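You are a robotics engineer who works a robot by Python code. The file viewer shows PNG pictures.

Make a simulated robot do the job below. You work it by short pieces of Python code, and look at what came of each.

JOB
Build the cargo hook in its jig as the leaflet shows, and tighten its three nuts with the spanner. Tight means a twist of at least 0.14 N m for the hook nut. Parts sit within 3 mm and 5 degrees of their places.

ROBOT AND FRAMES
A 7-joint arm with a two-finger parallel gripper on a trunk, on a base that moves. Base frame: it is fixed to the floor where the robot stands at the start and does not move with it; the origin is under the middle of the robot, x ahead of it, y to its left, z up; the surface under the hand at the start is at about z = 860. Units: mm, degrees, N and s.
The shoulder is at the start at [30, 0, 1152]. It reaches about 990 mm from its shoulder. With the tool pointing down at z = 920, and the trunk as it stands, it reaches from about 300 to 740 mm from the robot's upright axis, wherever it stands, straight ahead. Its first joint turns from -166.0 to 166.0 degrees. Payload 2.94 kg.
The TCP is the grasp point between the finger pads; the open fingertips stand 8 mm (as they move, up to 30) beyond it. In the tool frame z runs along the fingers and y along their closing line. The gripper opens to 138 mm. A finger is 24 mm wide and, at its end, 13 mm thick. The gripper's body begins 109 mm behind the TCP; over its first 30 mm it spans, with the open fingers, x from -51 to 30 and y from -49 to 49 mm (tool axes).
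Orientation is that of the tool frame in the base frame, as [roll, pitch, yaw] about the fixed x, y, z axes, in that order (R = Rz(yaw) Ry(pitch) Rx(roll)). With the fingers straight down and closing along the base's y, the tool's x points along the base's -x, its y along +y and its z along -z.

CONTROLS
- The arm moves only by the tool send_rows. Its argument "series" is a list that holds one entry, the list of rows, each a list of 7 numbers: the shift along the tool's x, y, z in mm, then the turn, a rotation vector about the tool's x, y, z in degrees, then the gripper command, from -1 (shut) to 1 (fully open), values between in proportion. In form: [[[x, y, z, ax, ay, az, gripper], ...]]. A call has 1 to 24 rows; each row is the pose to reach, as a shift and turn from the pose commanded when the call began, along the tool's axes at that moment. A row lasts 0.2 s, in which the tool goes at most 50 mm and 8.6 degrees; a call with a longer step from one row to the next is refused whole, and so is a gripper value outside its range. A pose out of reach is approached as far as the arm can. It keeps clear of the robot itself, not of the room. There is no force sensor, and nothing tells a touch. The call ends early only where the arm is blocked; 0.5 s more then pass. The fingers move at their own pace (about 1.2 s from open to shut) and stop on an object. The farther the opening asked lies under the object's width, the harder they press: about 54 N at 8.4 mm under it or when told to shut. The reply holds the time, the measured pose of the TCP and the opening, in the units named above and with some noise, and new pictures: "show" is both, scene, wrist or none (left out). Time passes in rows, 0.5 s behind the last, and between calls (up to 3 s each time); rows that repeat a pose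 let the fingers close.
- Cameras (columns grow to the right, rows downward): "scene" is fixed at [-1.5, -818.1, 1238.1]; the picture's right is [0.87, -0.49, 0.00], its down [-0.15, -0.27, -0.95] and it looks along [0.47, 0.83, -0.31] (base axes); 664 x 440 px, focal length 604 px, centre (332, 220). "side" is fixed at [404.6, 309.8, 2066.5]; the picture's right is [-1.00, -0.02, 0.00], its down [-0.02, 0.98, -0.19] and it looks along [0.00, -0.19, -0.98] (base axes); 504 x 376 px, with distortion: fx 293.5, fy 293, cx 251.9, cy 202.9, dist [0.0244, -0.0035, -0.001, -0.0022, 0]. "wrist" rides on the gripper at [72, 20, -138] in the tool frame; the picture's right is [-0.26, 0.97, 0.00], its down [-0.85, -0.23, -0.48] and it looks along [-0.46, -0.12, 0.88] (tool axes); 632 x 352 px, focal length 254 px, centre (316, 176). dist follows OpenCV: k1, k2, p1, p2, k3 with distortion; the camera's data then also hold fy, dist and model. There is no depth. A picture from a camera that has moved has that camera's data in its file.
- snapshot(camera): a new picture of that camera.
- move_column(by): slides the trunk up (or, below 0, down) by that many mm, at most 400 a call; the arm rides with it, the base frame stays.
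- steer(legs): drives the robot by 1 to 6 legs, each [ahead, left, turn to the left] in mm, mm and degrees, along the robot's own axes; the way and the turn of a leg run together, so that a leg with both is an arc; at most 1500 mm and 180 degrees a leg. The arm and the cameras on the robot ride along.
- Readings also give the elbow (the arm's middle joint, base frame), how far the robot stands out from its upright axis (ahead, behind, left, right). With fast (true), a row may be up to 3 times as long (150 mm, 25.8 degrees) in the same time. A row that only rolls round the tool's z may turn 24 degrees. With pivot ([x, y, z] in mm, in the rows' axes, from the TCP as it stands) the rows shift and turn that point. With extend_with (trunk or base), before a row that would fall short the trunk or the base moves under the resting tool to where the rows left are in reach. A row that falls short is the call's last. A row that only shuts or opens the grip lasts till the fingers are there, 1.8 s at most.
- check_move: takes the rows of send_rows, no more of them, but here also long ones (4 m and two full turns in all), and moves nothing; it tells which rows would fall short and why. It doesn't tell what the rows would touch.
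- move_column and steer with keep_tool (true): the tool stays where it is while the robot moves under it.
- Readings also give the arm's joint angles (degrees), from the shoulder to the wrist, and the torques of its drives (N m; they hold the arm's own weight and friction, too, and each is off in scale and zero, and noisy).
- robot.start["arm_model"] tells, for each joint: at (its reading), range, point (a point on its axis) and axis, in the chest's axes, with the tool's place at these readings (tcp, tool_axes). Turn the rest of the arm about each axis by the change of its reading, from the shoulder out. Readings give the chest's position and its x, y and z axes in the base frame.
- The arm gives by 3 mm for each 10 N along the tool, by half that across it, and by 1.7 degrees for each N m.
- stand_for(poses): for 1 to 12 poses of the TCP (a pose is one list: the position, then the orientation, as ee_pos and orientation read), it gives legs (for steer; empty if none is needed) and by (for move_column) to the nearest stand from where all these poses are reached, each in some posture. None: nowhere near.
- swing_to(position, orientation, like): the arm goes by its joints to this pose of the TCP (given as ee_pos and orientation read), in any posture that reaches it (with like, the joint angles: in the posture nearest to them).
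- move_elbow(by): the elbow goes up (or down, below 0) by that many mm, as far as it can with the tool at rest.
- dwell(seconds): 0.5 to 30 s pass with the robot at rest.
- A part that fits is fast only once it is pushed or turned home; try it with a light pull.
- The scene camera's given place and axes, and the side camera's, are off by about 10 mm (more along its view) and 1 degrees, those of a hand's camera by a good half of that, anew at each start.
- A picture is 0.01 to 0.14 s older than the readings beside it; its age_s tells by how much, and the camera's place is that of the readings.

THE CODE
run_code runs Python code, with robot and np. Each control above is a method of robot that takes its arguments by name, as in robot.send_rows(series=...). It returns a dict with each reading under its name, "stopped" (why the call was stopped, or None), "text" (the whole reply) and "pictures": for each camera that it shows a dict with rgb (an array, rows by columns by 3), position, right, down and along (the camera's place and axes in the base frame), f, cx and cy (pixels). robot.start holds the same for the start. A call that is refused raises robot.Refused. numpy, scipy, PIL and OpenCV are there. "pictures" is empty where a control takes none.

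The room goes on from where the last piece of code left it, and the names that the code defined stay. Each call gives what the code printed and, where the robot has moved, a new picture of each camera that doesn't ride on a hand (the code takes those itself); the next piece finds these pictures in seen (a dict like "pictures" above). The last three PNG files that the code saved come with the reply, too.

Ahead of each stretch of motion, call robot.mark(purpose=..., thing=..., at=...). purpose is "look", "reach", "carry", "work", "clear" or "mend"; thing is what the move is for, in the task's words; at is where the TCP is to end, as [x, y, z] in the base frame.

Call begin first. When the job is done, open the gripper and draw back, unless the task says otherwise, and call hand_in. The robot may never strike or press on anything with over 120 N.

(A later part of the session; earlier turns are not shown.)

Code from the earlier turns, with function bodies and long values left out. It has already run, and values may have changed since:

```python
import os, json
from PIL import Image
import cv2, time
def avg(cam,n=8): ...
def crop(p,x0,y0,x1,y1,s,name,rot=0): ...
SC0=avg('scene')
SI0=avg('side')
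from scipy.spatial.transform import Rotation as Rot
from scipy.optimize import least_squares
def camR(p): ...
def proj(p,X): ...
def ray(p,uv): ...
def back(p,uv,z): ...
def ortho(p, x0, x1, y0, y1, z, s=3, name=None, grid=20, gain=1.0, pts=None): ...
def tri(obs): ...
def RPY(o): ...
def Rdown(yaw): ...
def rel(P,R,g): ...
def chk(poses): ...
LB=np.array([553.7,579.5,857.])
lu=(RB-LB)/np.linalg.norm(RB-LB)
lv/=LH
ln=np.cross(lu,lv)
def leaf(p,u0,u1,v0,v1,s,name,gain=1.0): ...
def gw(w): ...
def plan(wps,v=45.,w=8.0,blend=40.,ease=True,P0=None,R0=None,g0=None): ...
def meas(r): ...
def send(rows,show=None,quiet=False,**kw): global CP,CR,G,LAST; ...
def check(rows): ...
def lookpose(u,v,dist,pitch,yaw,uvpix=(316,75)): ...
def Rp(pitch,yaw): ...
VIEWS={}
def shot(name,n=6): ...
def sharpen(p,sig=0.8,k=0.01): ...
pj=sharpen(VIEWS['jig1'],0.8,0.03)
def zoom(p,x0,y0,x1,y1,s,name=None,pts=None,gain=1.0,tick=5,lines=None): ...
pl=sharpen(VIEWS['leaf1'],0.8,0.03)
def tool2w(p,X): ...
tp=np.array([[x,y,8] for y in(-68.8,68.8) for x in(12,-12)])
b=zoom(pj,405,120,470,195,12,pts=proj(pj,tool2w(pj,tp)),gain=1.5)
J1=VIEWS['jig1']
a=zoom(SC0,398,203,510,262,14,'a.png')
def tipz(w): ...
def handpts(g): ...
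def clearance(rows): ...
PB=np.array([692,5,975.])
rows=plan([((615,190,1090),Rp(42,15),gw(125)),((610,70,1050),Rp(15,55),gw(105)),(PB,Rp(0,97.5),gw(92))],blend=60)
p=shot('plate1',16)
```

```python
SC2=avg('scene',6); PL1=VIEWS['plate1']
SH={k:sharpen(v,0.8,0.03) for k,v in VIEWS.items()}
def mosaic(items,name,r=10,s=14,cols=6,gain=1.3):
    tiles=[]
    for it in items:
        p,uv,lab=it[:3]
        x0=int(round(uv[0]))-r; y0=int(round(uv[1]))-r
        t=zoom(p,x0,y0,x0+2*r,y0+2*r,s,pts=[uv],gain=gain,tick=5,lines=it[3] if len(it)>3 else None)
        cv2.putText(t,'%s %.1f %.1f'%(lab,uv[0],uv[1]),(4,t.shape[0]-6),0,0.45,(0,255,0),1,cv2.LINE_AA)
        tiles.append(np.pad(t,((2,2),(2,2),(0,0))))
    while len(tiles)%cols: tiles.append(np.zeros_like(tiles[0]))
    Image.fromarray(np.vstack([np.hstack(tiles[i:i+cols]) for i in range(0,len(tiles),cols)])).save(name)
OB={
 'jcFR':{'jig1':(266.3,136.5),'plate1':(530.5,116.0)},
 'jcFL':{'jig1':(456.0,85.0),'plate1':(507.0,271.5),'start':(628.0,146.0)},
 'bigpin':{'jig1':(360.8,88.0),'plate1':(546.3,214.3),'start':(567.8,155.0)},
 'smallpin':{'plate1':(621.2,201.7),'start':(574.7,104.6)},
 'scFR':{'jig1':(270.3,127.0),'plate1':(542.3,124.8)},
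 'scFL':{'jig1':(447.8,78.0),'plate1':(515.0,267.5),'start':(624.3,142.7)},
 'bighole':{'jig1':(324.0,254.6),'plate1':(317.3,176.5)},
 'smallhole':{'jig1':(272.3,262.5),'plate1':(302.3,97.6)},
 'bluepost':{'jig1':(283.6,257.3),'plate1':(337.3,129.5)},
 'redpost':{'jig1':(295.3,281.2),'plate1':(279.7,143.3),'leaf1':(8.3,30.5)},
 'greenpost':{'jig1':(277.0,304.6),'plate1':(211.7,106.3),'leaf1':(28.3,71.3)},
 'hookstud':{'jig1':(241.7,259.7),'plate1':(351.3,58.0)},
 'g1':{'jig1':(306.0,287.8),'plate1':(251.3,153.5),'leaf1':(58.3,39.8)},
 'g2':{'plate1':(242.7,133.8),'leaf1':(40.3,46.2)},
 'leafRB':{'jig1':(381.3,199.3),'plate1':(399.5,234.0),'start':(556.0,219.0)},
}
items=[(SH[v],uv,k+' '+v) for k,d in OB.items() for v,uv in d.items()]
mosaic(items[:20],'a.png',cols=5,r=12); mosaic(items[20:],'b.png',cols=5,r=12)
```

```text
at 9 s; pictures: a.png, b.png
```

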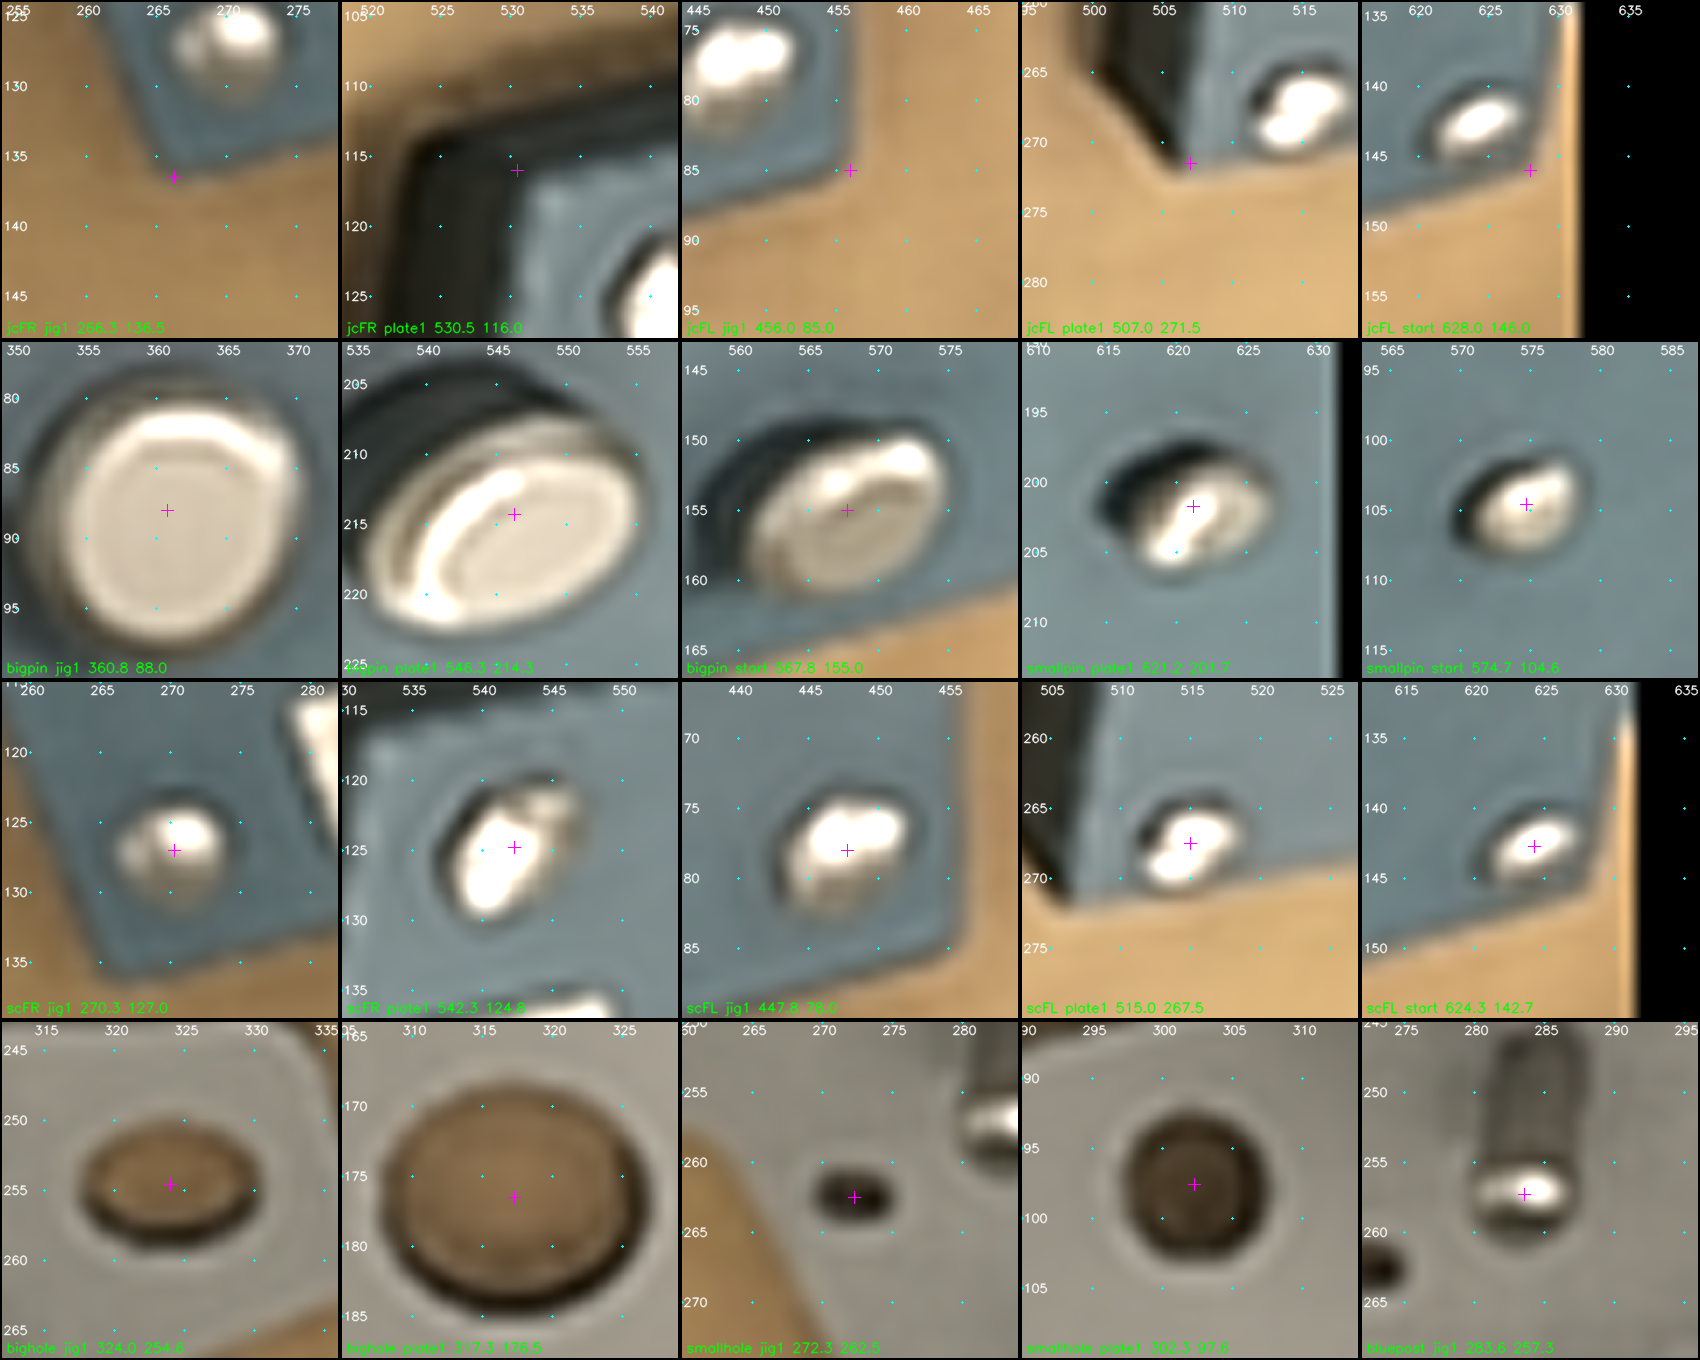

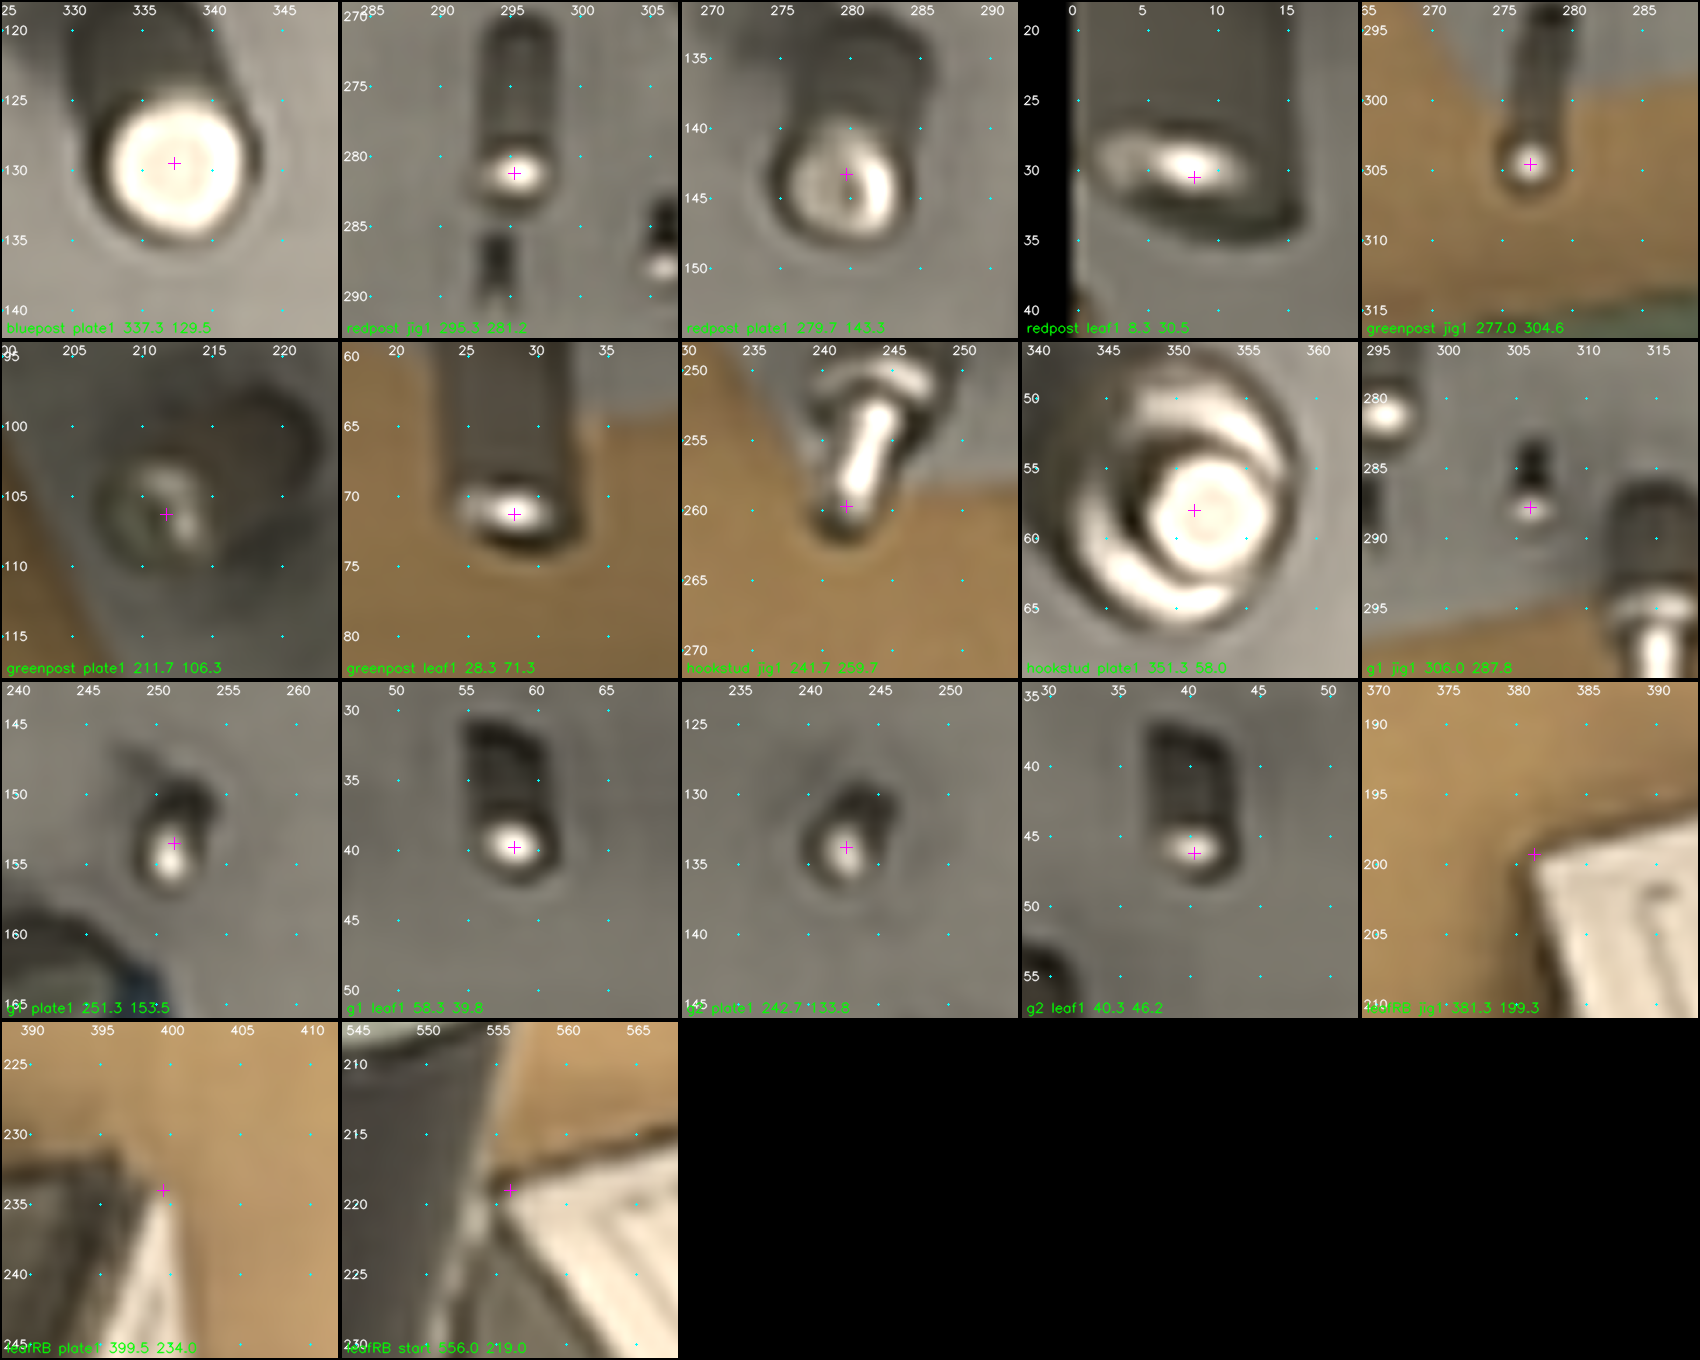

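```python
OB['jcFR'].update(jig1=(266.0,137.0),plate1=(531.2,116.6))
OB['jcFL'].update(jig1=(456.2,85.4),plate1=(506.4,272.1),start=(627.8,146.2))
OB['bigpin'].update(jig1=(361.1,89.0),plate1=(547.4,216.2),start=(568.2,156.2))
OB['smallpin'].update(plate1=(622.4,203.0),start=(575.1,105.4))
OB['scFR'].update(jig1=(270.1,127.2),plate1=(542.4,125.0)); OB['scFL'].update(jig1=(447.6,78.2),plate1=(515.3,267.6),start=(624.3,142.9))
OB['bighole'].update(jig1=(324.0,254.6),plate1=(317.3,176.9)); OB['smallhole'].update(jig1=(272.3,262.5),plate1=(302.4,97.8))
OB['bluepost'].update(jig1=(283.6,258.5),plate1=(337.4,130.0)); OB['redpost'].update(jig1=(295.3,282.1),plate1=(279.2,144.2),leaf1=(8.5,31.8))
OB['greenpost'].update(jig1=(276.9,305.3),plate1=(210.5,106.5),leaf1=(28.5,72.1)); OB['hookstud'].update(jig1=(241.5,260.7),plate1=(352.4,58.3))
OB['g1'].update(jig1=(306.1,288.5),plate1=(250.7,154.8),leaf1=(58.6,40.6)); OB['g2'].update(plate1=(242.1,134.5),leaf1=(40.6,46.8))
OB['leafRB'].update(jig1=(380.9,199.3),plate1=(399.7,233.5),start=(554.6,219.4))
RC0=np.array([[-0.2616,0.9652,0.0004],[-0.8498,-0.2303,-0.4742],[-0.4576,-0.1244,0.8804]]); u_,s_,v_=np.linalg.svd(RC0); RC0=u_@v_
PC0=np.array([72.5,19.5,-138.5])
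def toolpose(p):
    Rt=camR(p).T@RC0   # tool axes in base
    return np.array(p['position'])-Rt@PC0, Rt
MOUNT=np.zeros(7)
def fixcam(p,m=None,dv=None):
    m=MOUNT if m is None else m
    P,Rt=toolpose(p)
    if dv is not None: P=P+dv[:3]; Rt=Rot.from_rotvec(np.radians(dv[3:])).as_matrix()@Rt
    Rc=(Rt@Rot.from_rotvec(np.radians(m[3:6])).as_matrix()@RC0.T).T
    q=dict(p); q.update(position=P+Rt@(PC0+m[:3]),right=Rc[0],down=Rc[1],along=Rc[2],f=253.8*(1+m[6]/100),tP=P,tR=Rt); return q
def BA(OB,sv=(0.25,0.04),sf=0.05,extra=None,verbose=True,sig={}):
    keys=[k for k in OB if len(OB[k])>1]; vs=sorted({v for k in keys for v in OB[k]})
    X0=np.array([tri([(fixcam(VIEWS[v]),uv) for v,uv in OB[k].items()])[0] for k in keys])
    idx={v:[i for i,k in enumerate(keys) if v in OB[k]] for v in vs}; uvs={v:np.array([OB[keys[i]][v] for i in idx[v]]) for v in vs}
    sg={v:np.array([sig.get(keys[i],0.15 if keys[i].startswith('auto') else 0.35) for i in idx[v]])[:,None] for v in vs}
    def res(x):
        m=x[:7]; dv=x[7:7+6*len(vs)].reshape(-1,6); X=x[7+6*len(vs):].reshape(-1,3); r=[]
        for j,v in enumerate(vs): r.append(((proj(fixcam(VIEWS[v],m,dv[j]),X[idx[v]])-uvs[v])/sg[v]).ravel())
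        r+= [m[:3]/6,m[3:6]/0.7,[m[6]/sf],(dv[:,:3]/sv[0]).ravel(),(dv[:,3:]/sv[1]).ravel()]
        if extra: r.append(extra(m))
        return np.concatenate(r)
    o=least_squares(res,np.r_[MOUNT,np.zeros(6*len(vs)),X0.ravel()],loss='soft_l1',f_scale=2)
    C=np.linalg.inv(o.jac.T@o.jac); x=o.x
    dv=dict(zip(vs,x[7:7+6*len(vs)].reshape(-1,6))); X=dict(zip(keys,x[7+6*len(vs):].reshape(-1,3)))
    if verbose:
        print('mount',x[:7],'+-',np.sqrt(np.diag(C))[:7],'chi2',2*o.cost,'dof',len(o.fun)-len(x))
        for v in vs: print(v,dv[v],'rms px',np.sqrt(np.mean((proj(fixcam(VIEWS[v],x[:7],dv[v]),np.array([X[keys[i]] for i in idx[v]]))-uvs[v])**2)).round(2),len(idx[v]))
    return x[:7],dv,X
m,DV,XP=BA(OB)
for k in XP: print(k,XP[k])
m2,_,_=BA(OB,sf=2)
for k,p in VIEWS.items():
    P,Rt=toolpose(p); print(k,P-p['ee'],P-p['CP'],(Rot.from_matrix(Rt)*p['CR'].inv()).as_rotvec(degrees=True))
```

```text
mount [ 6.15  2.53 -8.69 -0.04 -0.37 -0.46 -0.  ] +- [1.33 0.71 1.29 0.14 0.14 0.08 0.05] chi2 25.028260352412293 dof 29
jig1 [-0.03  0.07  0.09  0.01 -0.   -0.01] rms px 0.21 13
leaf1 [-0.02 -0.03  0.02 -0.01 -0.    0.  ] rms px 0.12 4
plate1 [ 0.02 -0.02 -0.08 -0.01  0.    0.01] rms px 0.19 15
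start [ 0.03 -0.02 -0.03 -0.01 -0.   -0.  ] rms px 0.2 5
jcFR [473.36  19.44 873.45]
jcFL [445.55 248.98 873.53]
bigpin [431.12 140.13 885.57]
smallpin [341.6  138.49 878.38]
scFR [461.41  28.62 875.55]
scFL [436.2  238.74 874.84]
bighole [693.46  64.01 866.05]
smallhole [697.19 -26.32 866.76]
bluepost [667.02   2.69 890.19]
redpost [724.96  10.24 889.21]
greenpost [779.38 -33.93 889.23]
hookstud [650.79 -58.38 900.76]
g1 [759.49  22.79 876.54]
g2 [762.51  -0.17 876.46]
leafRB [596.05 161.78 866.02]
mount [ 5.12  2.72 -7.62 -0.   -0.31 -0.44 -0.46] +- [1.79 0.74 1.79 0.15 0.15 0.09 0.53] chi2 24.297952976949666 dof 29
jig1 [-0.05  0.11  0.05  0.01  0.   -0.01] rms px 0.2 13
leaf1 [-0.03 -0.05  0.04 -0.01 -0.    0.  ] rms px 0.15 4
plate1 [ 0.03 -0.03 -0.05 -0.    0.    0.01] rms px 0.18 15
start [ 0.05 -0.04 -0.04 -0.01 -0.01 -0.01] rms px 0.21 5
start [0.37 0.16 0.65] [0.37 0.16 0.65] [ 0.01 -0.02 -0.05]
jig1 [-1.03 -0.95  0.01] [-0.73 -1.25 -0.49] [-0.06  0.08  0.08]
leaf1 [-0.97 -0.85 -0.85] [-0.37  0.41 -0.21] [0.08 0.07 0.14]
plate1 [-1.52 -0.02  0.36] [-1.82 -1.42  0.26] [ 0.15  0.18 -0.03]
at 9 s; pictures: none, as the robot has not moved
```

```python
MOUNT=m.copy()
def patch(p,X,e1,e2,half,s=2.0):
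    n=int(half*s); t=(np.arange(-n,n+1))/s
    A,B=np.meshgrid(t,t); uv=proj(p,X+A.ravel()[:,None]*e1+B.ravel()[:,None]*e2).astype(np.float32)
    g=np.log(p['rgb'].astype(np.float32).mean(2).clip(5))
    return cv2.remap(g,uv[:,0].reshape(A.shape),uv[:,1].reshape(A.shape),cv2.INTER_CUBIC),uv
def handmask(w):
    M=np.zeros((352,632),np.uint8)
    cv2.fillPoly(M,[np.array([[120,352],[190,325],[400,293],[510,288],[565,352]])],1)
    if w>130: polys=[[[215,175],[232,208],[210,250],[185,300],[195,340],[140,352],[95,280],[150,210]],[[410,122],[445,122],[565,180],[555,260],[515,305],[445,305],[450,230],[412,170]]]
    else: polys=[[[250,155],[266,190],[235,270],[230,335],[170,350],[165,235],[200,185]],[[368,122],[400,122],[470,175],[475,305],[418,305],[405,215],[370,160]]]
    for q in polys: cv2.fillPoly(M,[np.array(q)],1)
    return cv2.dilate(M,np.ones((5,5),np.uint8))
def automatch(X,e1,e2,half,vs,sr=4,thr=0.85):
    good=[]
    for v in vs:
        p=fixcam(VIEWS[v])
        if (X-p['position'])@p['along']<50: continue
        im,uv=patch(p,X,e1,e2,half+sr)
        if uv.min()<2 or uv[:,0].max()>629 or uv[:,1].max()>349: continue
        if handmask(p['w'])[uv[:,1].astype(int),uv[:,0].astype(int)].any(): continue
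        im=cv2.GaussianBlur(im,(0,0),2)-cv2.GaussianBlur(im,(0,0),10)
        good.append((v,p,im,np.linalg.norm(X-p['position'])))
    if len(good)<2: return None
    good.sort(key=lambda a:a[3]); k=int(sr*2); ref=good[0][2][k:-k,k:-k]
    out={good[0][0]:tuple(proj(good[0][1],X)[0])}
    for v,p,im,_ in good[1:]:
        c=cv2.matchTemplate(im,ref,cv2.TM_CCOEFF_NORMED); i,j=np.unravel_index(c.argmax(),c.shape)
        if c[i,j]<thr or min(i,j)==0 or max(i,j)==2*k: continue
        Hh=np.array([[c[i,j-1]-2*c[i,j]+c[i,j+1],(c[i+1,j+1]+c[i-1,j-1]-c[i+1,j-1]-c[i-1,j+1])/4],[0,c[i-1,j]-2*c[i,j]+c[i+1,j]]]); Hh[1,0]=Hh[0,1]
        ev=np.linalg.eigvalsh(-Hh)
        if ev[0]<0.25*ev[1]: continue
        d=-np.linalg.solve(Hh,[(c[i,j+1]-c[i,j-1])/2,(c[i+1,j]-c[i-1,j])/2])
        out[v]=tuple(proj(p,X+e1*(j+d[0]-k)/2+e2*(i+d[1]-k)/2)[0])
    return out if len(out)>1 else None
ex,ey,ez=np.eye(3); vs=list(VIEWS); n=0
OB={k:v for k,v in OB.items() if not k.startswith('auto')}
for X in [(456,50,873.6),(452,70,873.6),(450,88,873.6)]:
    o=automatch(np.array(X,float),ex,ey,9,vs,sr=2)
    if o: OB['auto%d'%n]=o; n+=1; print('label',list(o))
for u in np.arange(210,420,25):
    for v in np.arange(20,220,25):
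        o=automatch(LB+u*lu+v*lv,lu,lv,13,['start','jig1','leaf1'],sr=10)
        if o: OB['auto%d'%n]=o; n+=1; print('leaf',u,v,list(o))
for x,y in [(x,y) for x in range(250,800,45) for y in range(-300,300,45)]:
    if (220<x<500 and -45<y<280) or (580<x and y>-125) or (x>510 and y<-125) or y<-130: continue
    o=automatch(np.array([x,y,861.5]),ex,ey,18,vs,sr=3,thr=0.8)
    if o: OB['autoT%d'%n]=o; n+=1; print('table',x,y,list(o))
m,DV,XP=BA(OB)
print([ (k,XP[k][2].round(1)) for k in XP if k.startswith('autoT')])
pp=SH['plate1']
Image.fromarray(np.hstack([zoom(pp,215,150,280,225,12,gain=1.8),zoom(pp,362,118,427,193,12,gain=1.8)])).save('a.png')
```

```text
label ['jig1', 'plate1']
leaf 385 45 ['jig1', 'start']
leaf 385 70 ['jig1', 'start']
mount [ 6.35  2.65 -8.48 -0.02 -0.36 -0.46 -0.  ] +- [1.22 0.66 1.12 0.12 0.13 0.08 0.05] chi2 25.19509938001618 dof 32
jig1 [-0.02  0.06  0.11  0.01 -0.   -0.02] rms px 0.19 16
leaf1 [-0.02 -0.03  0.02 -0.01 -0.    0.  ] rms px 0.12 4
plate1 [ 0.02 -0.02 -0.08 -0.01  0.    0.01] rms px 0.18 16
start [ 0.03 -0.02 -0.05 -0.01 -0.    0.  ] rms px 0.17 7
[]
at 9 s; pictures: a.png
```

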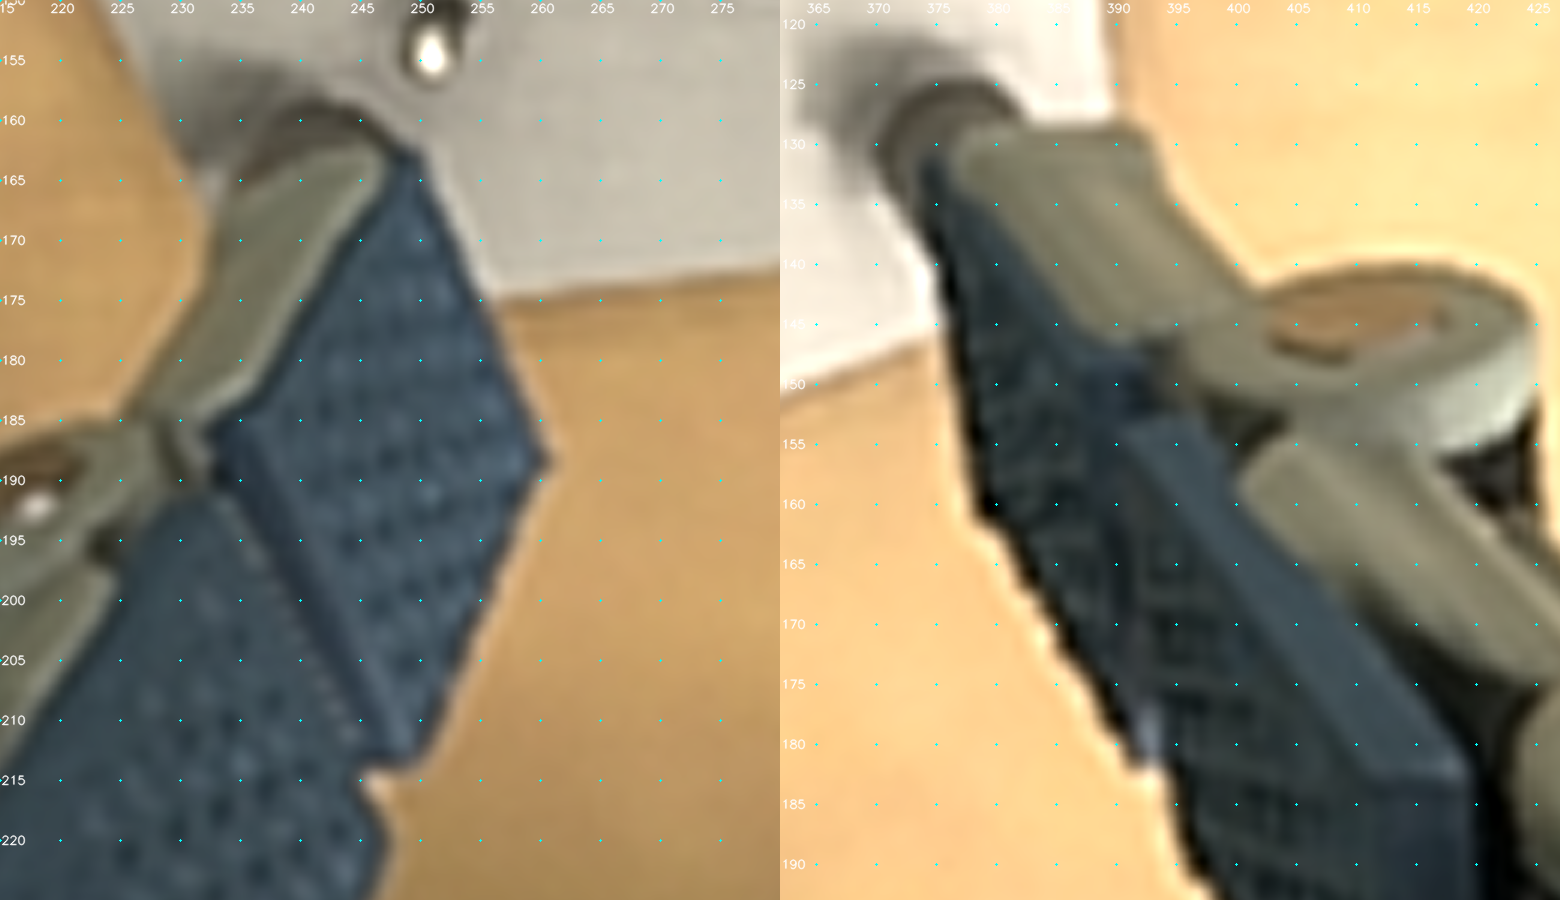

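```python
def toolcam(m=None):
    m=MOUNT if m is None else m
    Rc=(Rot.from_rotvec(np.radians(m[3:6])).as_matrix()@RC0.T).T
    return dict(position=PC0+m[:3],right=Rc[0],down=Rc[1],along=Rc[2],f=253.8*(1+m[6]/100),cx=316.,cy=176.)
FT=[(137.6,[(212.8,179.3),(227.2,207.2),(415.3,130.6),(417.8,163.7)]),(91.5,[(249.7,161.8),(261.0,188.5),(373.6,130.8),(378.2,161.3)])]
def ftres(m,z):
    c=toolcam(m); r=[]
    for i,(w,uv) in enumerate(FT):
        X=[[sx*z[0],sy*(w/2+z[1]),z[2+i]] for sy in(-1,1) for sx in(1,-1)]
        r.append(((proj(c,X)-uv)/0.3).ravel())
    return np.concatenate(r+[[z[1]/0.5]])
def ftfit(m):
    z=np.r_[12,0,[tipz(w) for w,_ in FT]]
    for it in range(3):
        r=ftres(m,z); J=np.array([(ftres(m,z+1e-4*e)-r)/1e-4 for e in np.eye(len(z))]).T
        z=z-np.linalg.lstsq(J,r,rcond=None)[0]
    return z
z=ftfit(m); print(z,ftres(m,z)*0.3)
m,DV,XP=BA(OB,extra=lambda m:ftres(m,ftfit(m)))
z=ftfit(m); print(z,ftres(m,z)*0.3,[tipz(w) for w,_ in FT])
MOUNT=m.copy()
for k in XP: print(k,XP[k])
```

```text
[12.19  1.12  8.01 25.02] [-0.45  0.24 -0.39 -0.18 -0.78  0.16 -0.67  0.42 -1.04 -0.27 -0.79 -0.14 -0.54  0.12 -0.31 -0.13  0.67]
mount [ 5.52  1.42 -9.22 -0.18 -0.35 -0.5  -0.  ] +- [0.48 0.36 0.7  0.09 0.09 0.05 0.05] chi2 33.54200822590461 dof 49
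jig1 [ 0.04  0.24  0.23  0.03 -0.02 -0.01] rms px 0.18 16
leaf1 [-0.01 -0.   -0.   -0.    0.    0.  ] rms px 0.11 4
plate1 [-0.08 -0.19 -0.11 -0.01  0.    0.02] rms px 0.17 16
start [ 0.05 -0.04 -0.1  -0.03  0.01 -0.01] rms px 0.21 7
[12.05  0.39  5.68 22.2 ] [ 0.1   0.2   0.11 -0.18 -0.03 -0.05  0.01  0.2  -0.3  -0.24 -0.09 -0.04 -0.15  0.2   0.05 -0.03  0.23] [np.float64(8.121333835909043), np.float64(22.060217414738062)]
jcFR [473.83  19.6  874.66]
jcFL [445.98 248.85 874.81]
bigpin [431.62 140.02 886.79]
smallpin [341.91 138.46 879.61]
scFR [461.91  28.76 876.79]
scFL [436.66 238.59 876.09]
bighole [693.64  64.16 866.97]
smallhole [697.44 -25.95 867.5 ]
bluepost [667.33   2.98 891.  ]
redpost [725.07  10.46 890.15]
greenpost [779.47 -33.52 890.05]
hookstud [651.18 -57.97 901.38]
g1 [759.53  23.02 877.46]
g2 [762.57   0.12 877.38]
leafRB [596.36 161.76 867.11]
auto0 [456.22  50.37 875.96]
auto1 [613.59 196.56 905.7 ]
auto2 [625.87 198.05 926.4 ]
at 9 s; pictures: none, as the robot has not moved
```

```python
def off(p):
    q=fixcam(p); return q['tP']-p['CP']
d=off(PL1); print(d)
PG=np.array([695.7,6.7,897.0])-d*0.7
rows=plan([(PG+[0,0,35],Rp(0,97.4),gw(86)),(PG,Rp(0,97.4),gw(86))],v=30)
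robot.mark(purpose='reach',thing='back plate',at=PG.tolist())
r=send(rows)
p=shot('plate2',16); SH['plate2']=sharpen(p,0.8,0.03); q=fixcam(SH['plate2'])
print(off(p), q['tP'])
zoom(q,130,0,530,300,4.5,'a.png',pts=proj(q,[XP[k] for k in ['bighole','smallhole','bluepost','redpost','greenpost','hookstud','g1','g2']]),tick=20)
```

```text
[-1.82 -1.42  0.26]
t 10.4 cmd [696.98   7.69 896.82] err [-0.08 -0.39  0.28] rot err [-0.12  0.19 -0.  ] w 86.4 
  q [13.7, 66.9, 34.8, 52.1, -34.2, 69.3, -82.4] tq [0.06, -24.48, 3.22, -6.07, 0.02, -0.07, 0.06] chest [-0.1, -0.4, 1151.9]
[-1.27  0.09 -1.03] [695.71   7.78 895.79]
at 10 s; pictures: scene, side, a.png
```

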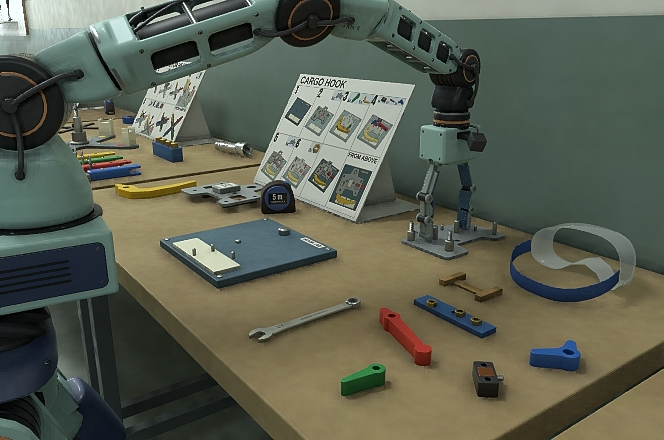

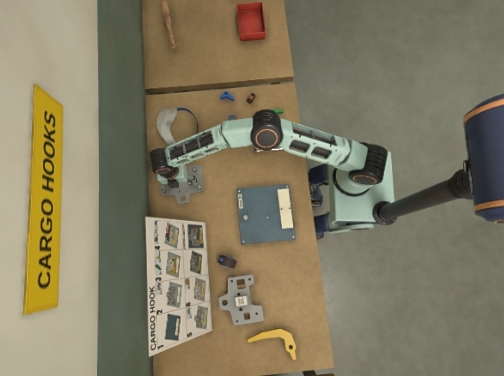

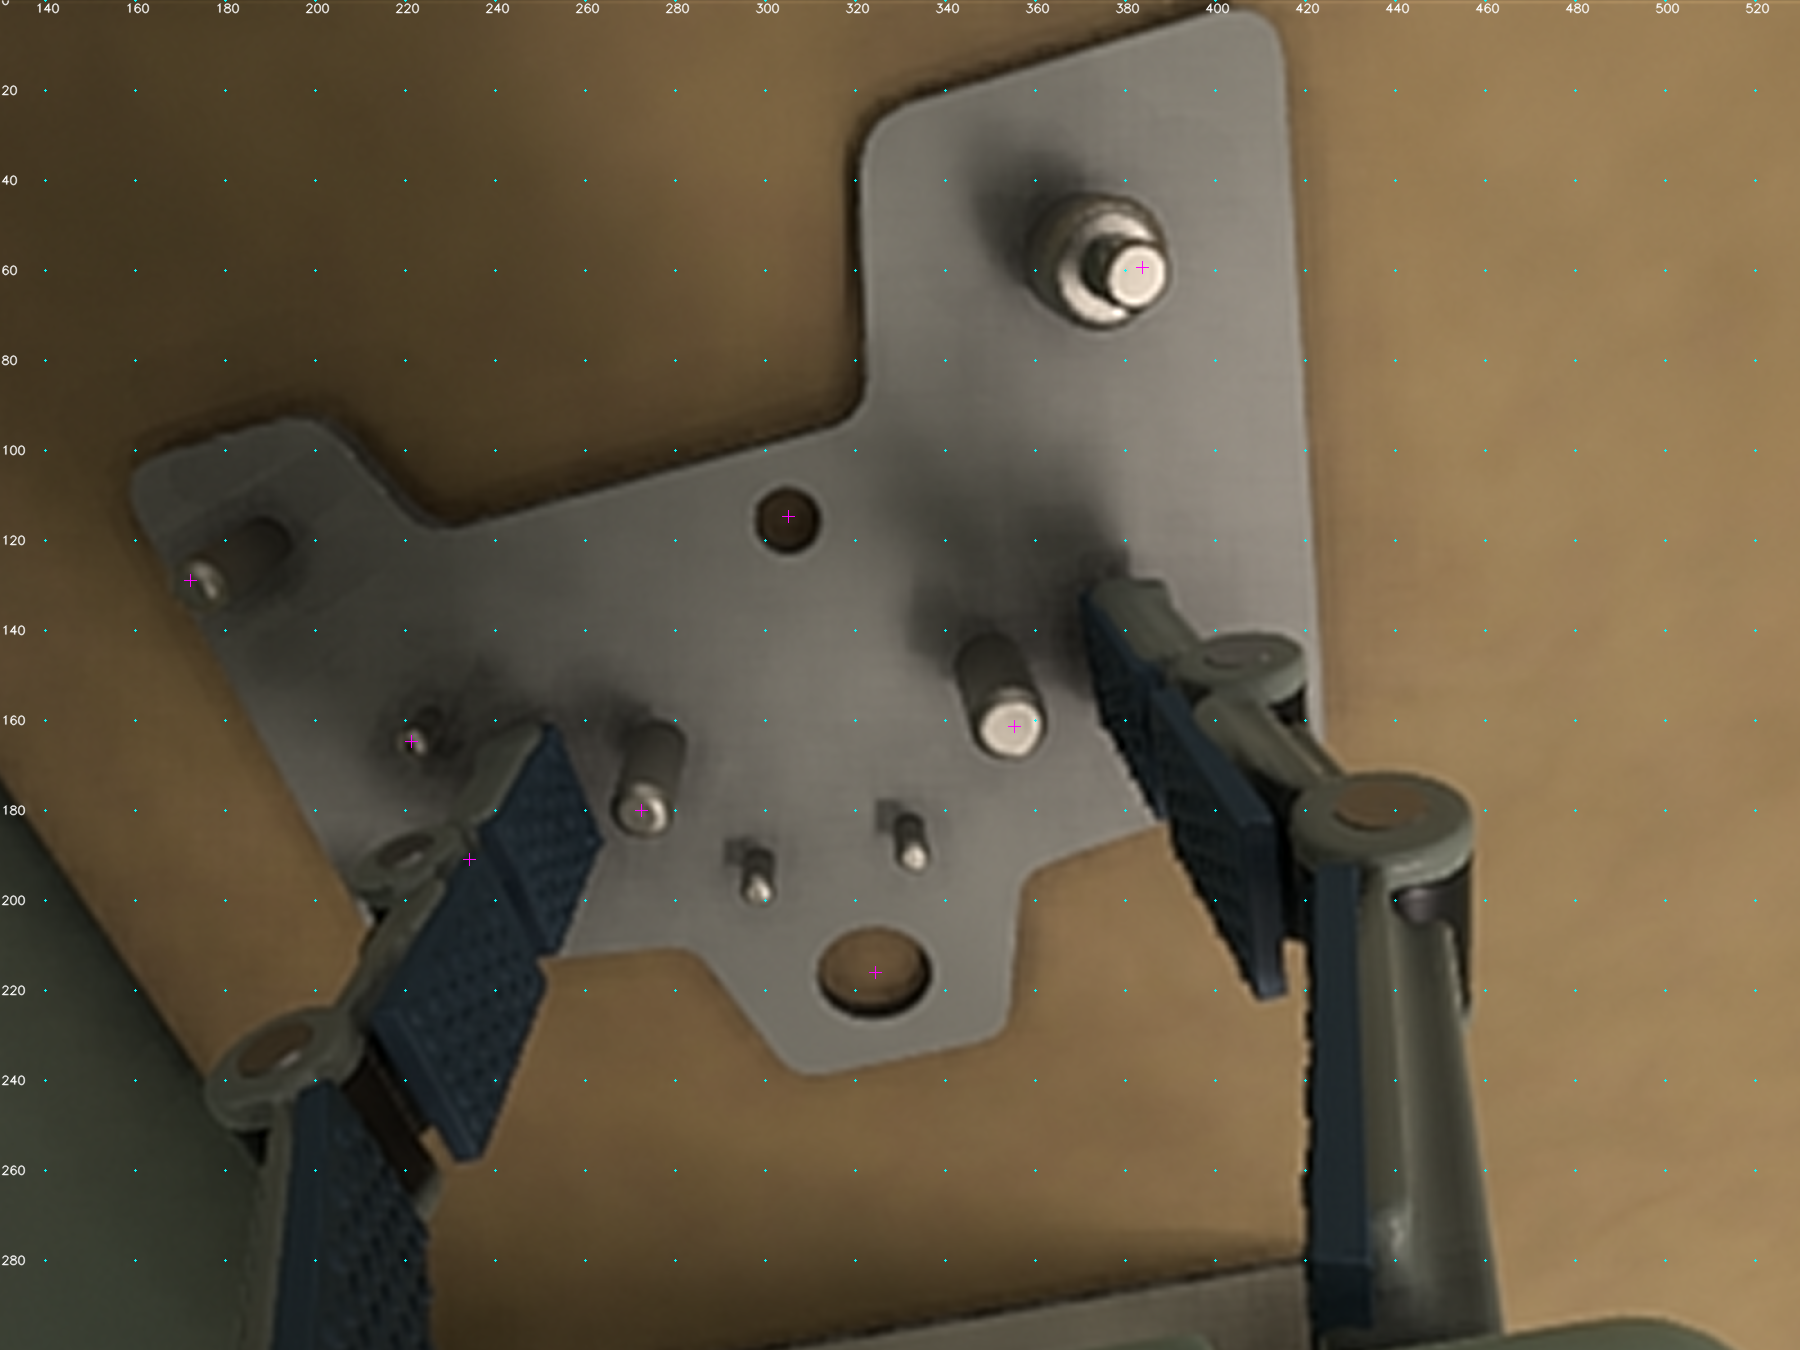

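```python
for i in range(3):
    r=robot.snapshot(camera='wrist'); print(list(r.keys()), r['pictures']['wrist']['position'],r['pictures']['wrist']['along']*1000)
print(open('now.json').read()[:1500]); print(os.listdir('pics')[:10])
pred={k:tuple(proj(q,XP[k])[0]) for k in XP}
new={'bighole':(324.3,216.0),'smallhole':(305.1,115.7),'bluepost':(354.7,161.8),'redpost':(272.3,180.6),'greenpost':(173.8,129.9),'hookstud':(382.4,61.2),'g2':(221.4,165.3),'sol1':(298.3,197.7),'sol2':(333.1,190.5)}
mosaic([(SH['plate2'],uv,k) for k,uv in new.items()]+[(SH['plate1'],(298,158.3),'sol1'),(SH['plate1'],(323,152.8),'sol2'),(SH['plate2'],(544,270),'')],'a.png',r=15,s=12,cols=4,gain=1.1)
crop(SH['plate2'],0,0,632,352,3,'b.png')
```

```text
['stopped', 'text', 'taken', 'pictures'] [ 685.9  -67.  1034.1] [  63.2  472.2 -879.2]
['stopped', 'text', 'taken', 'pictures'] [ 685.9  -67.  1034.1] [  63.2  472.2 -879.2]
['stopped', 'text', 'taken', 'pictures'] [ 685.9  -67.  1034.1] [  63.2  472.2 -879.2]
{"scene": "pics/158_scene", "side": "pics/158_side"}
['024_wrist.json', '115_wrist.png', '001_scene.png', '103_wrist.json', '154_wrist.png', '122_wrist.png', '104_wrist.json', '157_wrist.png', '087_wrist.png', '125_wrist.png']
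at 10 s; pictures: a.png, b.png
```

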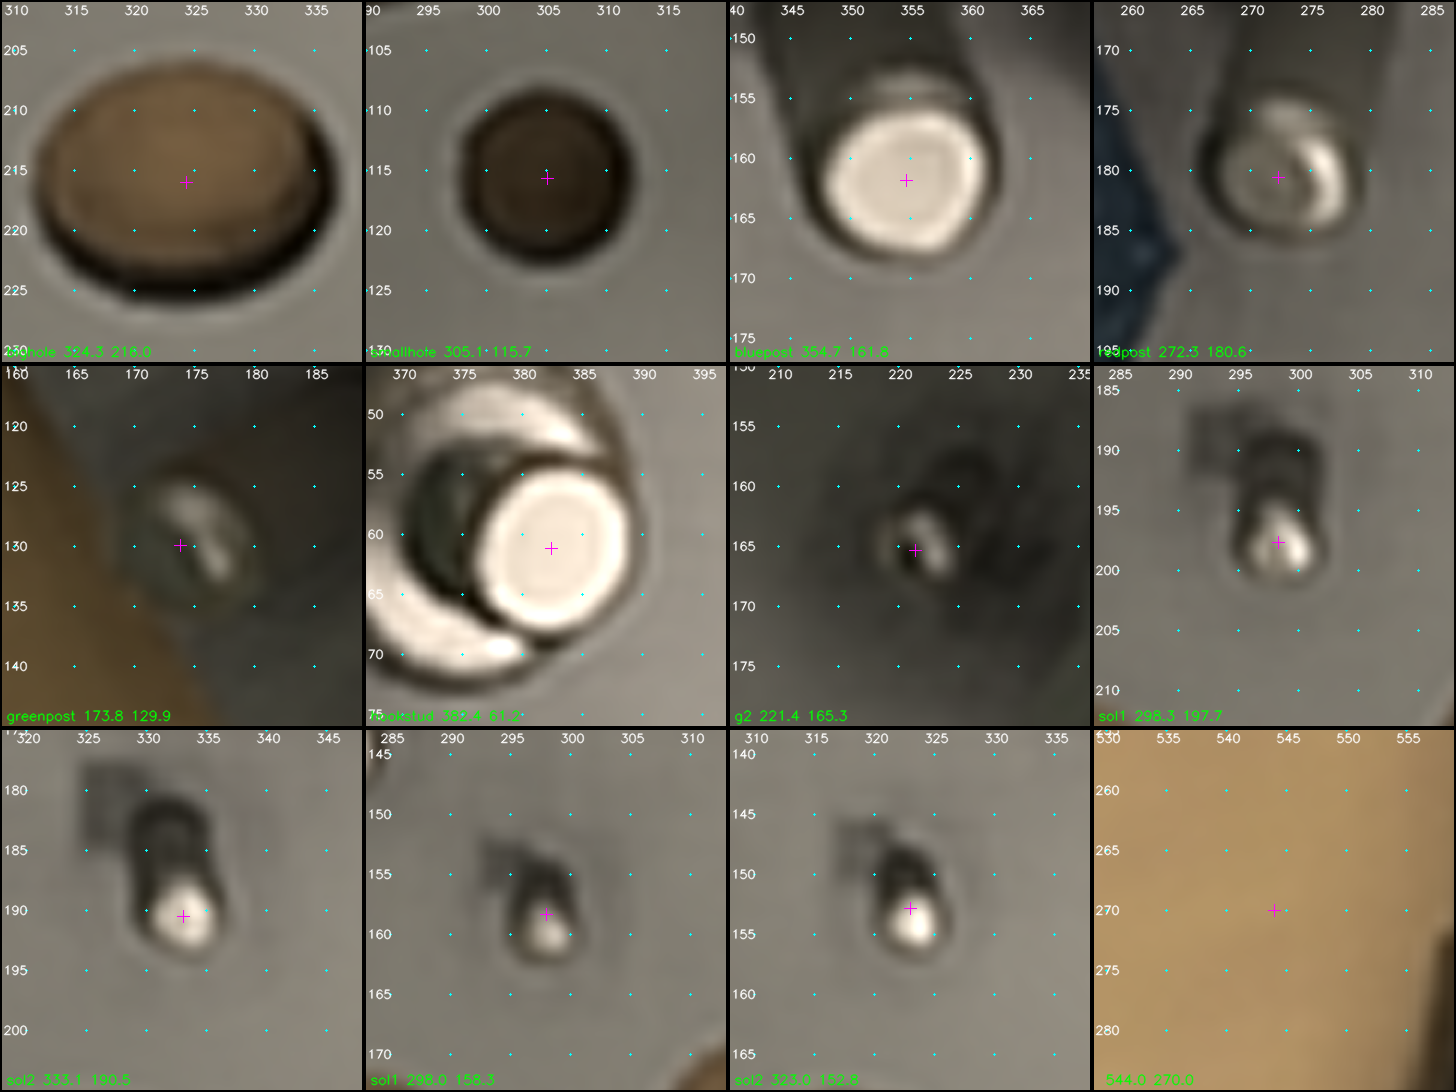

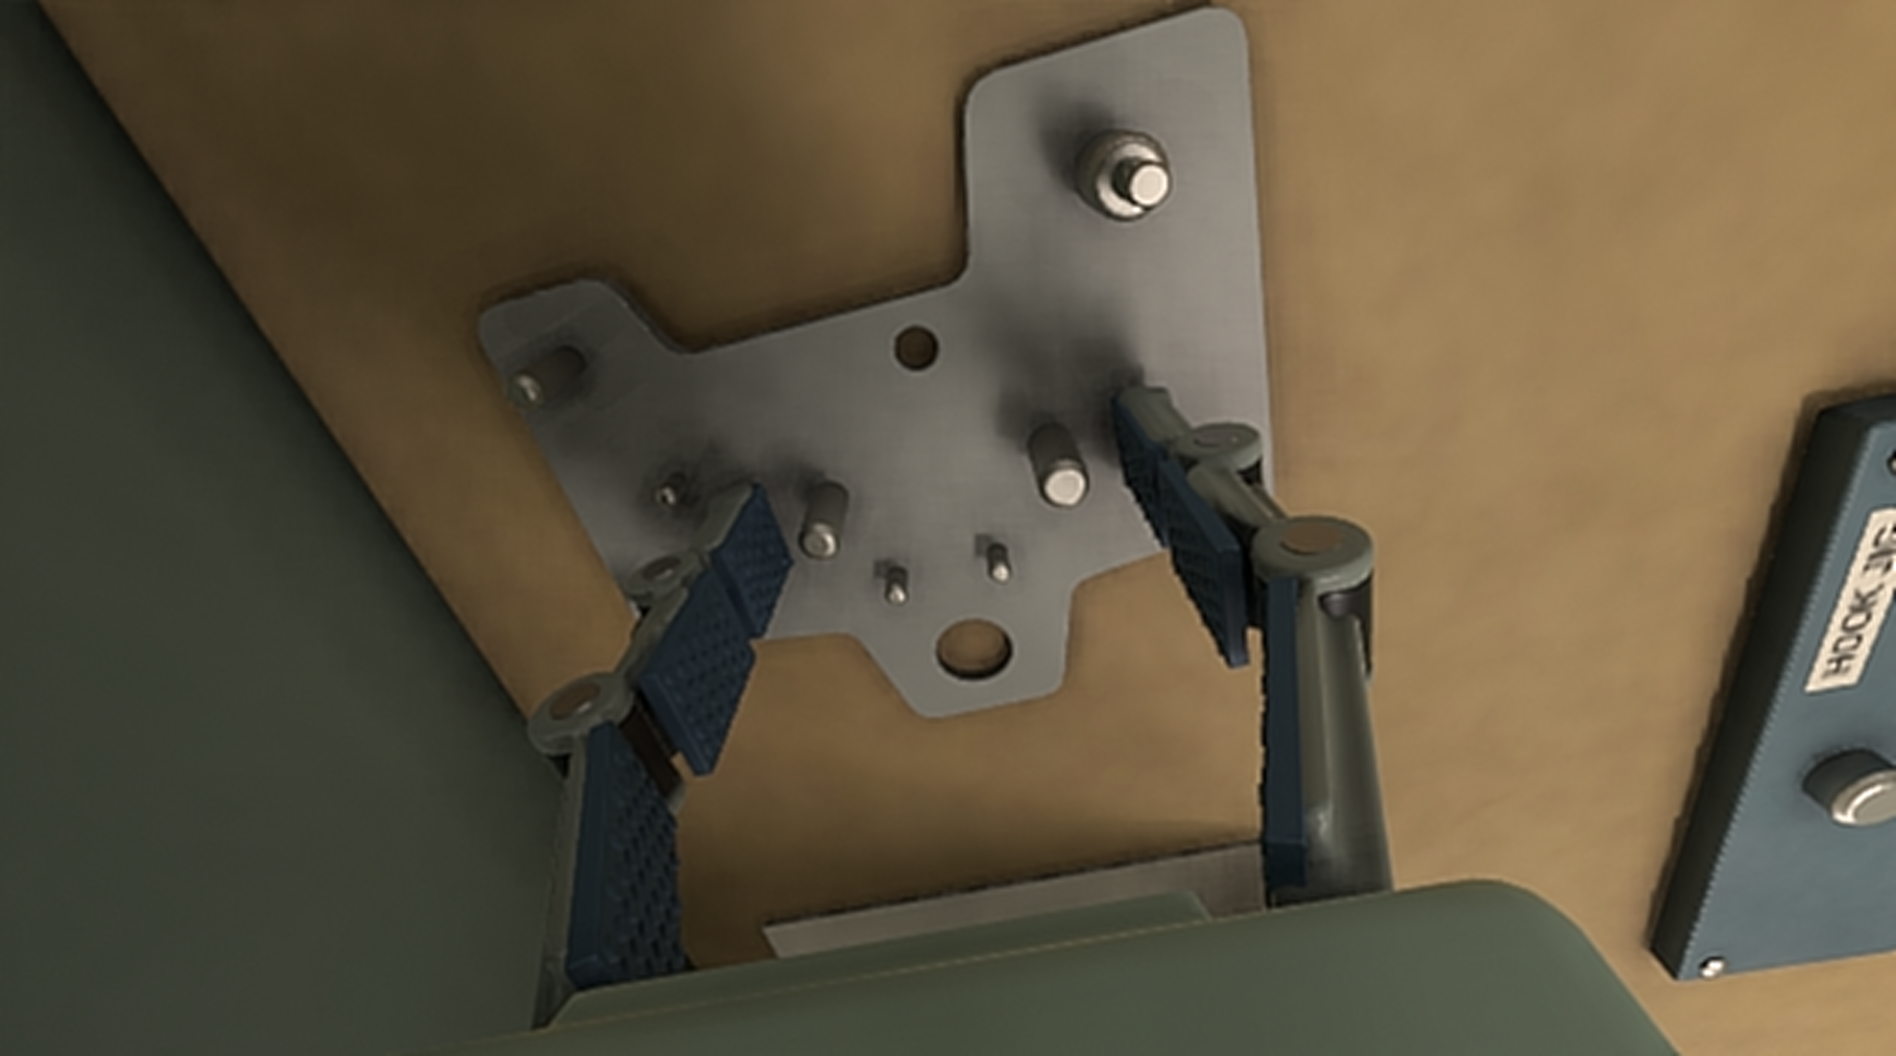

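```python
new['sol1']=(298.4,198.3); new['sol2']=(333.2,190.9); new['redpost']=(272.2,180.9)
for k,uv in new.items(): OB.setdefault(k,{})['plate2']=uv
OB['sol1'].update(plate1=(298.0,159.7),jig1=(308.8,268.4)); OB['sol2'].update(plate1=(323.4,154.0),jig1=(303.9,257.3))
WT=np.array([1.,1.,1.])/3
def toolpose(p):
    Rt=camR(p).T@RC0; P=np.array(p['position'])-Rt@PC0
    R1_=Rot.from_matrix(Rt)
    Pm=WT[0]*P+WT[1]*p['ee']+WT[2]*p['CP']
    rv=WT[1]*(RPY(p['ori'])*R1_.inv()).as_rotvec()+WT[2]*(p['CR']*R1_.inv()).as_rotvec()
    return Pm,(Rot.from_rotvec(rv)*R1_).as_matrix()
FT.append((86.4,[(252.3,160.6),(263.8,187.0),(370.3,131.2),(375.3,161.5)]))
FT=FT[:2]
ftx=lambda m:ftres(m,ftfit(m))
for w_ in [(1,0,0),(0,1,0),(0,0,1),(.5,.5,0),(1/3,1/3,1/3)]:
    WT=np.array(w_,float); print(w_); m,DV,XP=BA(OB,extra=ftx,sv=(0.3,0.06)); print(ftfit(m),XP['smallhole'],XP['jcFR'])
```

```text
(1, 0, 0)
mount [ 5.76  1.4  -9.16 -0.2  -0.36 -0.5   0.  ] +- [0.48 0.39 0.77 0.1  0.09 0.06 0.05] chi2 46.41102288336323 dof 69
jig1 [ 0.03  0.31  0.24  0.05 -0.02 -0.01] rms px 0.17 18
leaf1 [-0.    0.02 -0.04  0.01  0.   -0.  ] rms px 0.04 4
plate1 [ 0.07  0.1  -0.25  0.    0.01  0.04] rms px 0.22 18
plate2 [-0.16 -0.45  0.16 -0.01 -0.01  0.01] rms px 0.18 9
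start [ 0.06 -0.03 -0.11 -0.05  0.01 -0.01] rms px 0.2 7
[12.09  0.54  6.13 22.76] [697.51 -25.76 867.19] [473.71  19.74 874.29]
(0, 1, 0)
mount [ 5.98  1.46 -9.98 -0.16 -0.54 -0.48 -0.01] +- [0.47 0.38 0.76 0.09 0.09 0.06 0.05] chi2 42.67480267453463 dof 69
jig1 [-0.2   0.11  0.18  0.02  0.    0.02] rms px 0.17 18
leaf1 [-0.02 -0.06  0.01 -0.01  0.01 -0.01] rms px 0.09 4
plate1 [ 0.06  0.13 -0.06  0.   -0.04  0.02] rms px 0.19 18
plate2 [-0.01 -0.29 -0.22 -0.01 -0.01  0.01] rms px 0.18 9
start [ 0.17  0.08  0.09  0.03 -0.03 -0.05] rms px 0.22 7
[12.06  0.35  4.59 21.02] [698.83 -25.62 868.33] [474.93  20.57 875.12]
(0, 0, 1)
mount [ 6.18  1.15 -7.7  -0.3  -0.55 -0.45 -0.  ] +- [0.48 0.39 0.76 0.1  0.09 0.06 0.05] chi2 42.59022299203265 dof 69
jig1 [-0.05  0.14  0.08  0.02 -0.01 -0.01] rms px 0.16 18
leaf1 [ 0.02  0.08 -0.1   0.03  0.    0.  ] rms px 0.08 4
plate1 [-0.19 -0.44 -0.06 -0.    0.03  0.01] rms px 0.2 18
plate2 [ 0.1   0.17  0.11 -0.01 -0.02  0.03] rms px 0.19 9
start [ 0.11 -0.03 -0.04 -0.03 -0.01 -0.04] rms px 0.2 7
[12.09  0.46  7.19 23.7 ] [699.06 -25.05 866.7 ] [475.22  20.97 872.61]
(0.5, 0.5, 0)
mount [ 5.88  1.43 -9.56 -0.18 -0.45 -0.49 -0.  ] +- [0.48 0.38 0.76 0.09 0.09 0.06 0.05] chi2 40.486513043087335 dof 69
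jig1 [-0.08  0.21  0.21  0.04 -0.01  0.01] rms px 0.17 18
leaf1 [-0.01 -0.02 -0.02  0.    0.   -0.01] rms px 0.06 4
plate1 [ 0.07  0.12 -0.15  0.   -0.02  0.03] rms px 0.19 18
plate2 [-0.09 -0.37 -0.02 -0.01 -0.01  0.01] rms px 0.17 9
start [ 0.11  0.02 -0.01 -0.01 -0.01 -0.03] rms px 0.2 7
[12.08  0.45  5.38 21.91] [698.17 -25.69 867.75] [474.32  20.15 874.7 ]
(0.3333333333333333, 0.3333333333333333, 0.3333333333333333)
mount [ 5.99  1.33 -8.94 -0.22 -0.48 -0.48 -0.  ] +- [0.47 0.38 0.76 0.09 0.09 0.06 0.05] chi2 38.053882266459674 dof 69
jig1 [-0.07  0.19  0.16  0.03 -0.01  0.  ] rms px 0.16 18
leaf1 [-0.    0.01 -0.04  0.01  0.   -0.  ] rms px 0.06 4
plate1 [-0.02 -0.04 -0.12  0.   -0.    0.02] rms px 0.19 18
plate2 [-0.02 -0.16  0.02 -0.01 -0.01  0.02] rms px 0.18 9
start [ 0.11  0.   -0.02 -0.02 -0.01 -0.03] rms px 0.2 7
[12.08  0.46  5.99 22.51] [698.46 -25.46 867.41] [474.61  20.44 874.01]
at 10 s; pictures: none, as the robot has not moved
```

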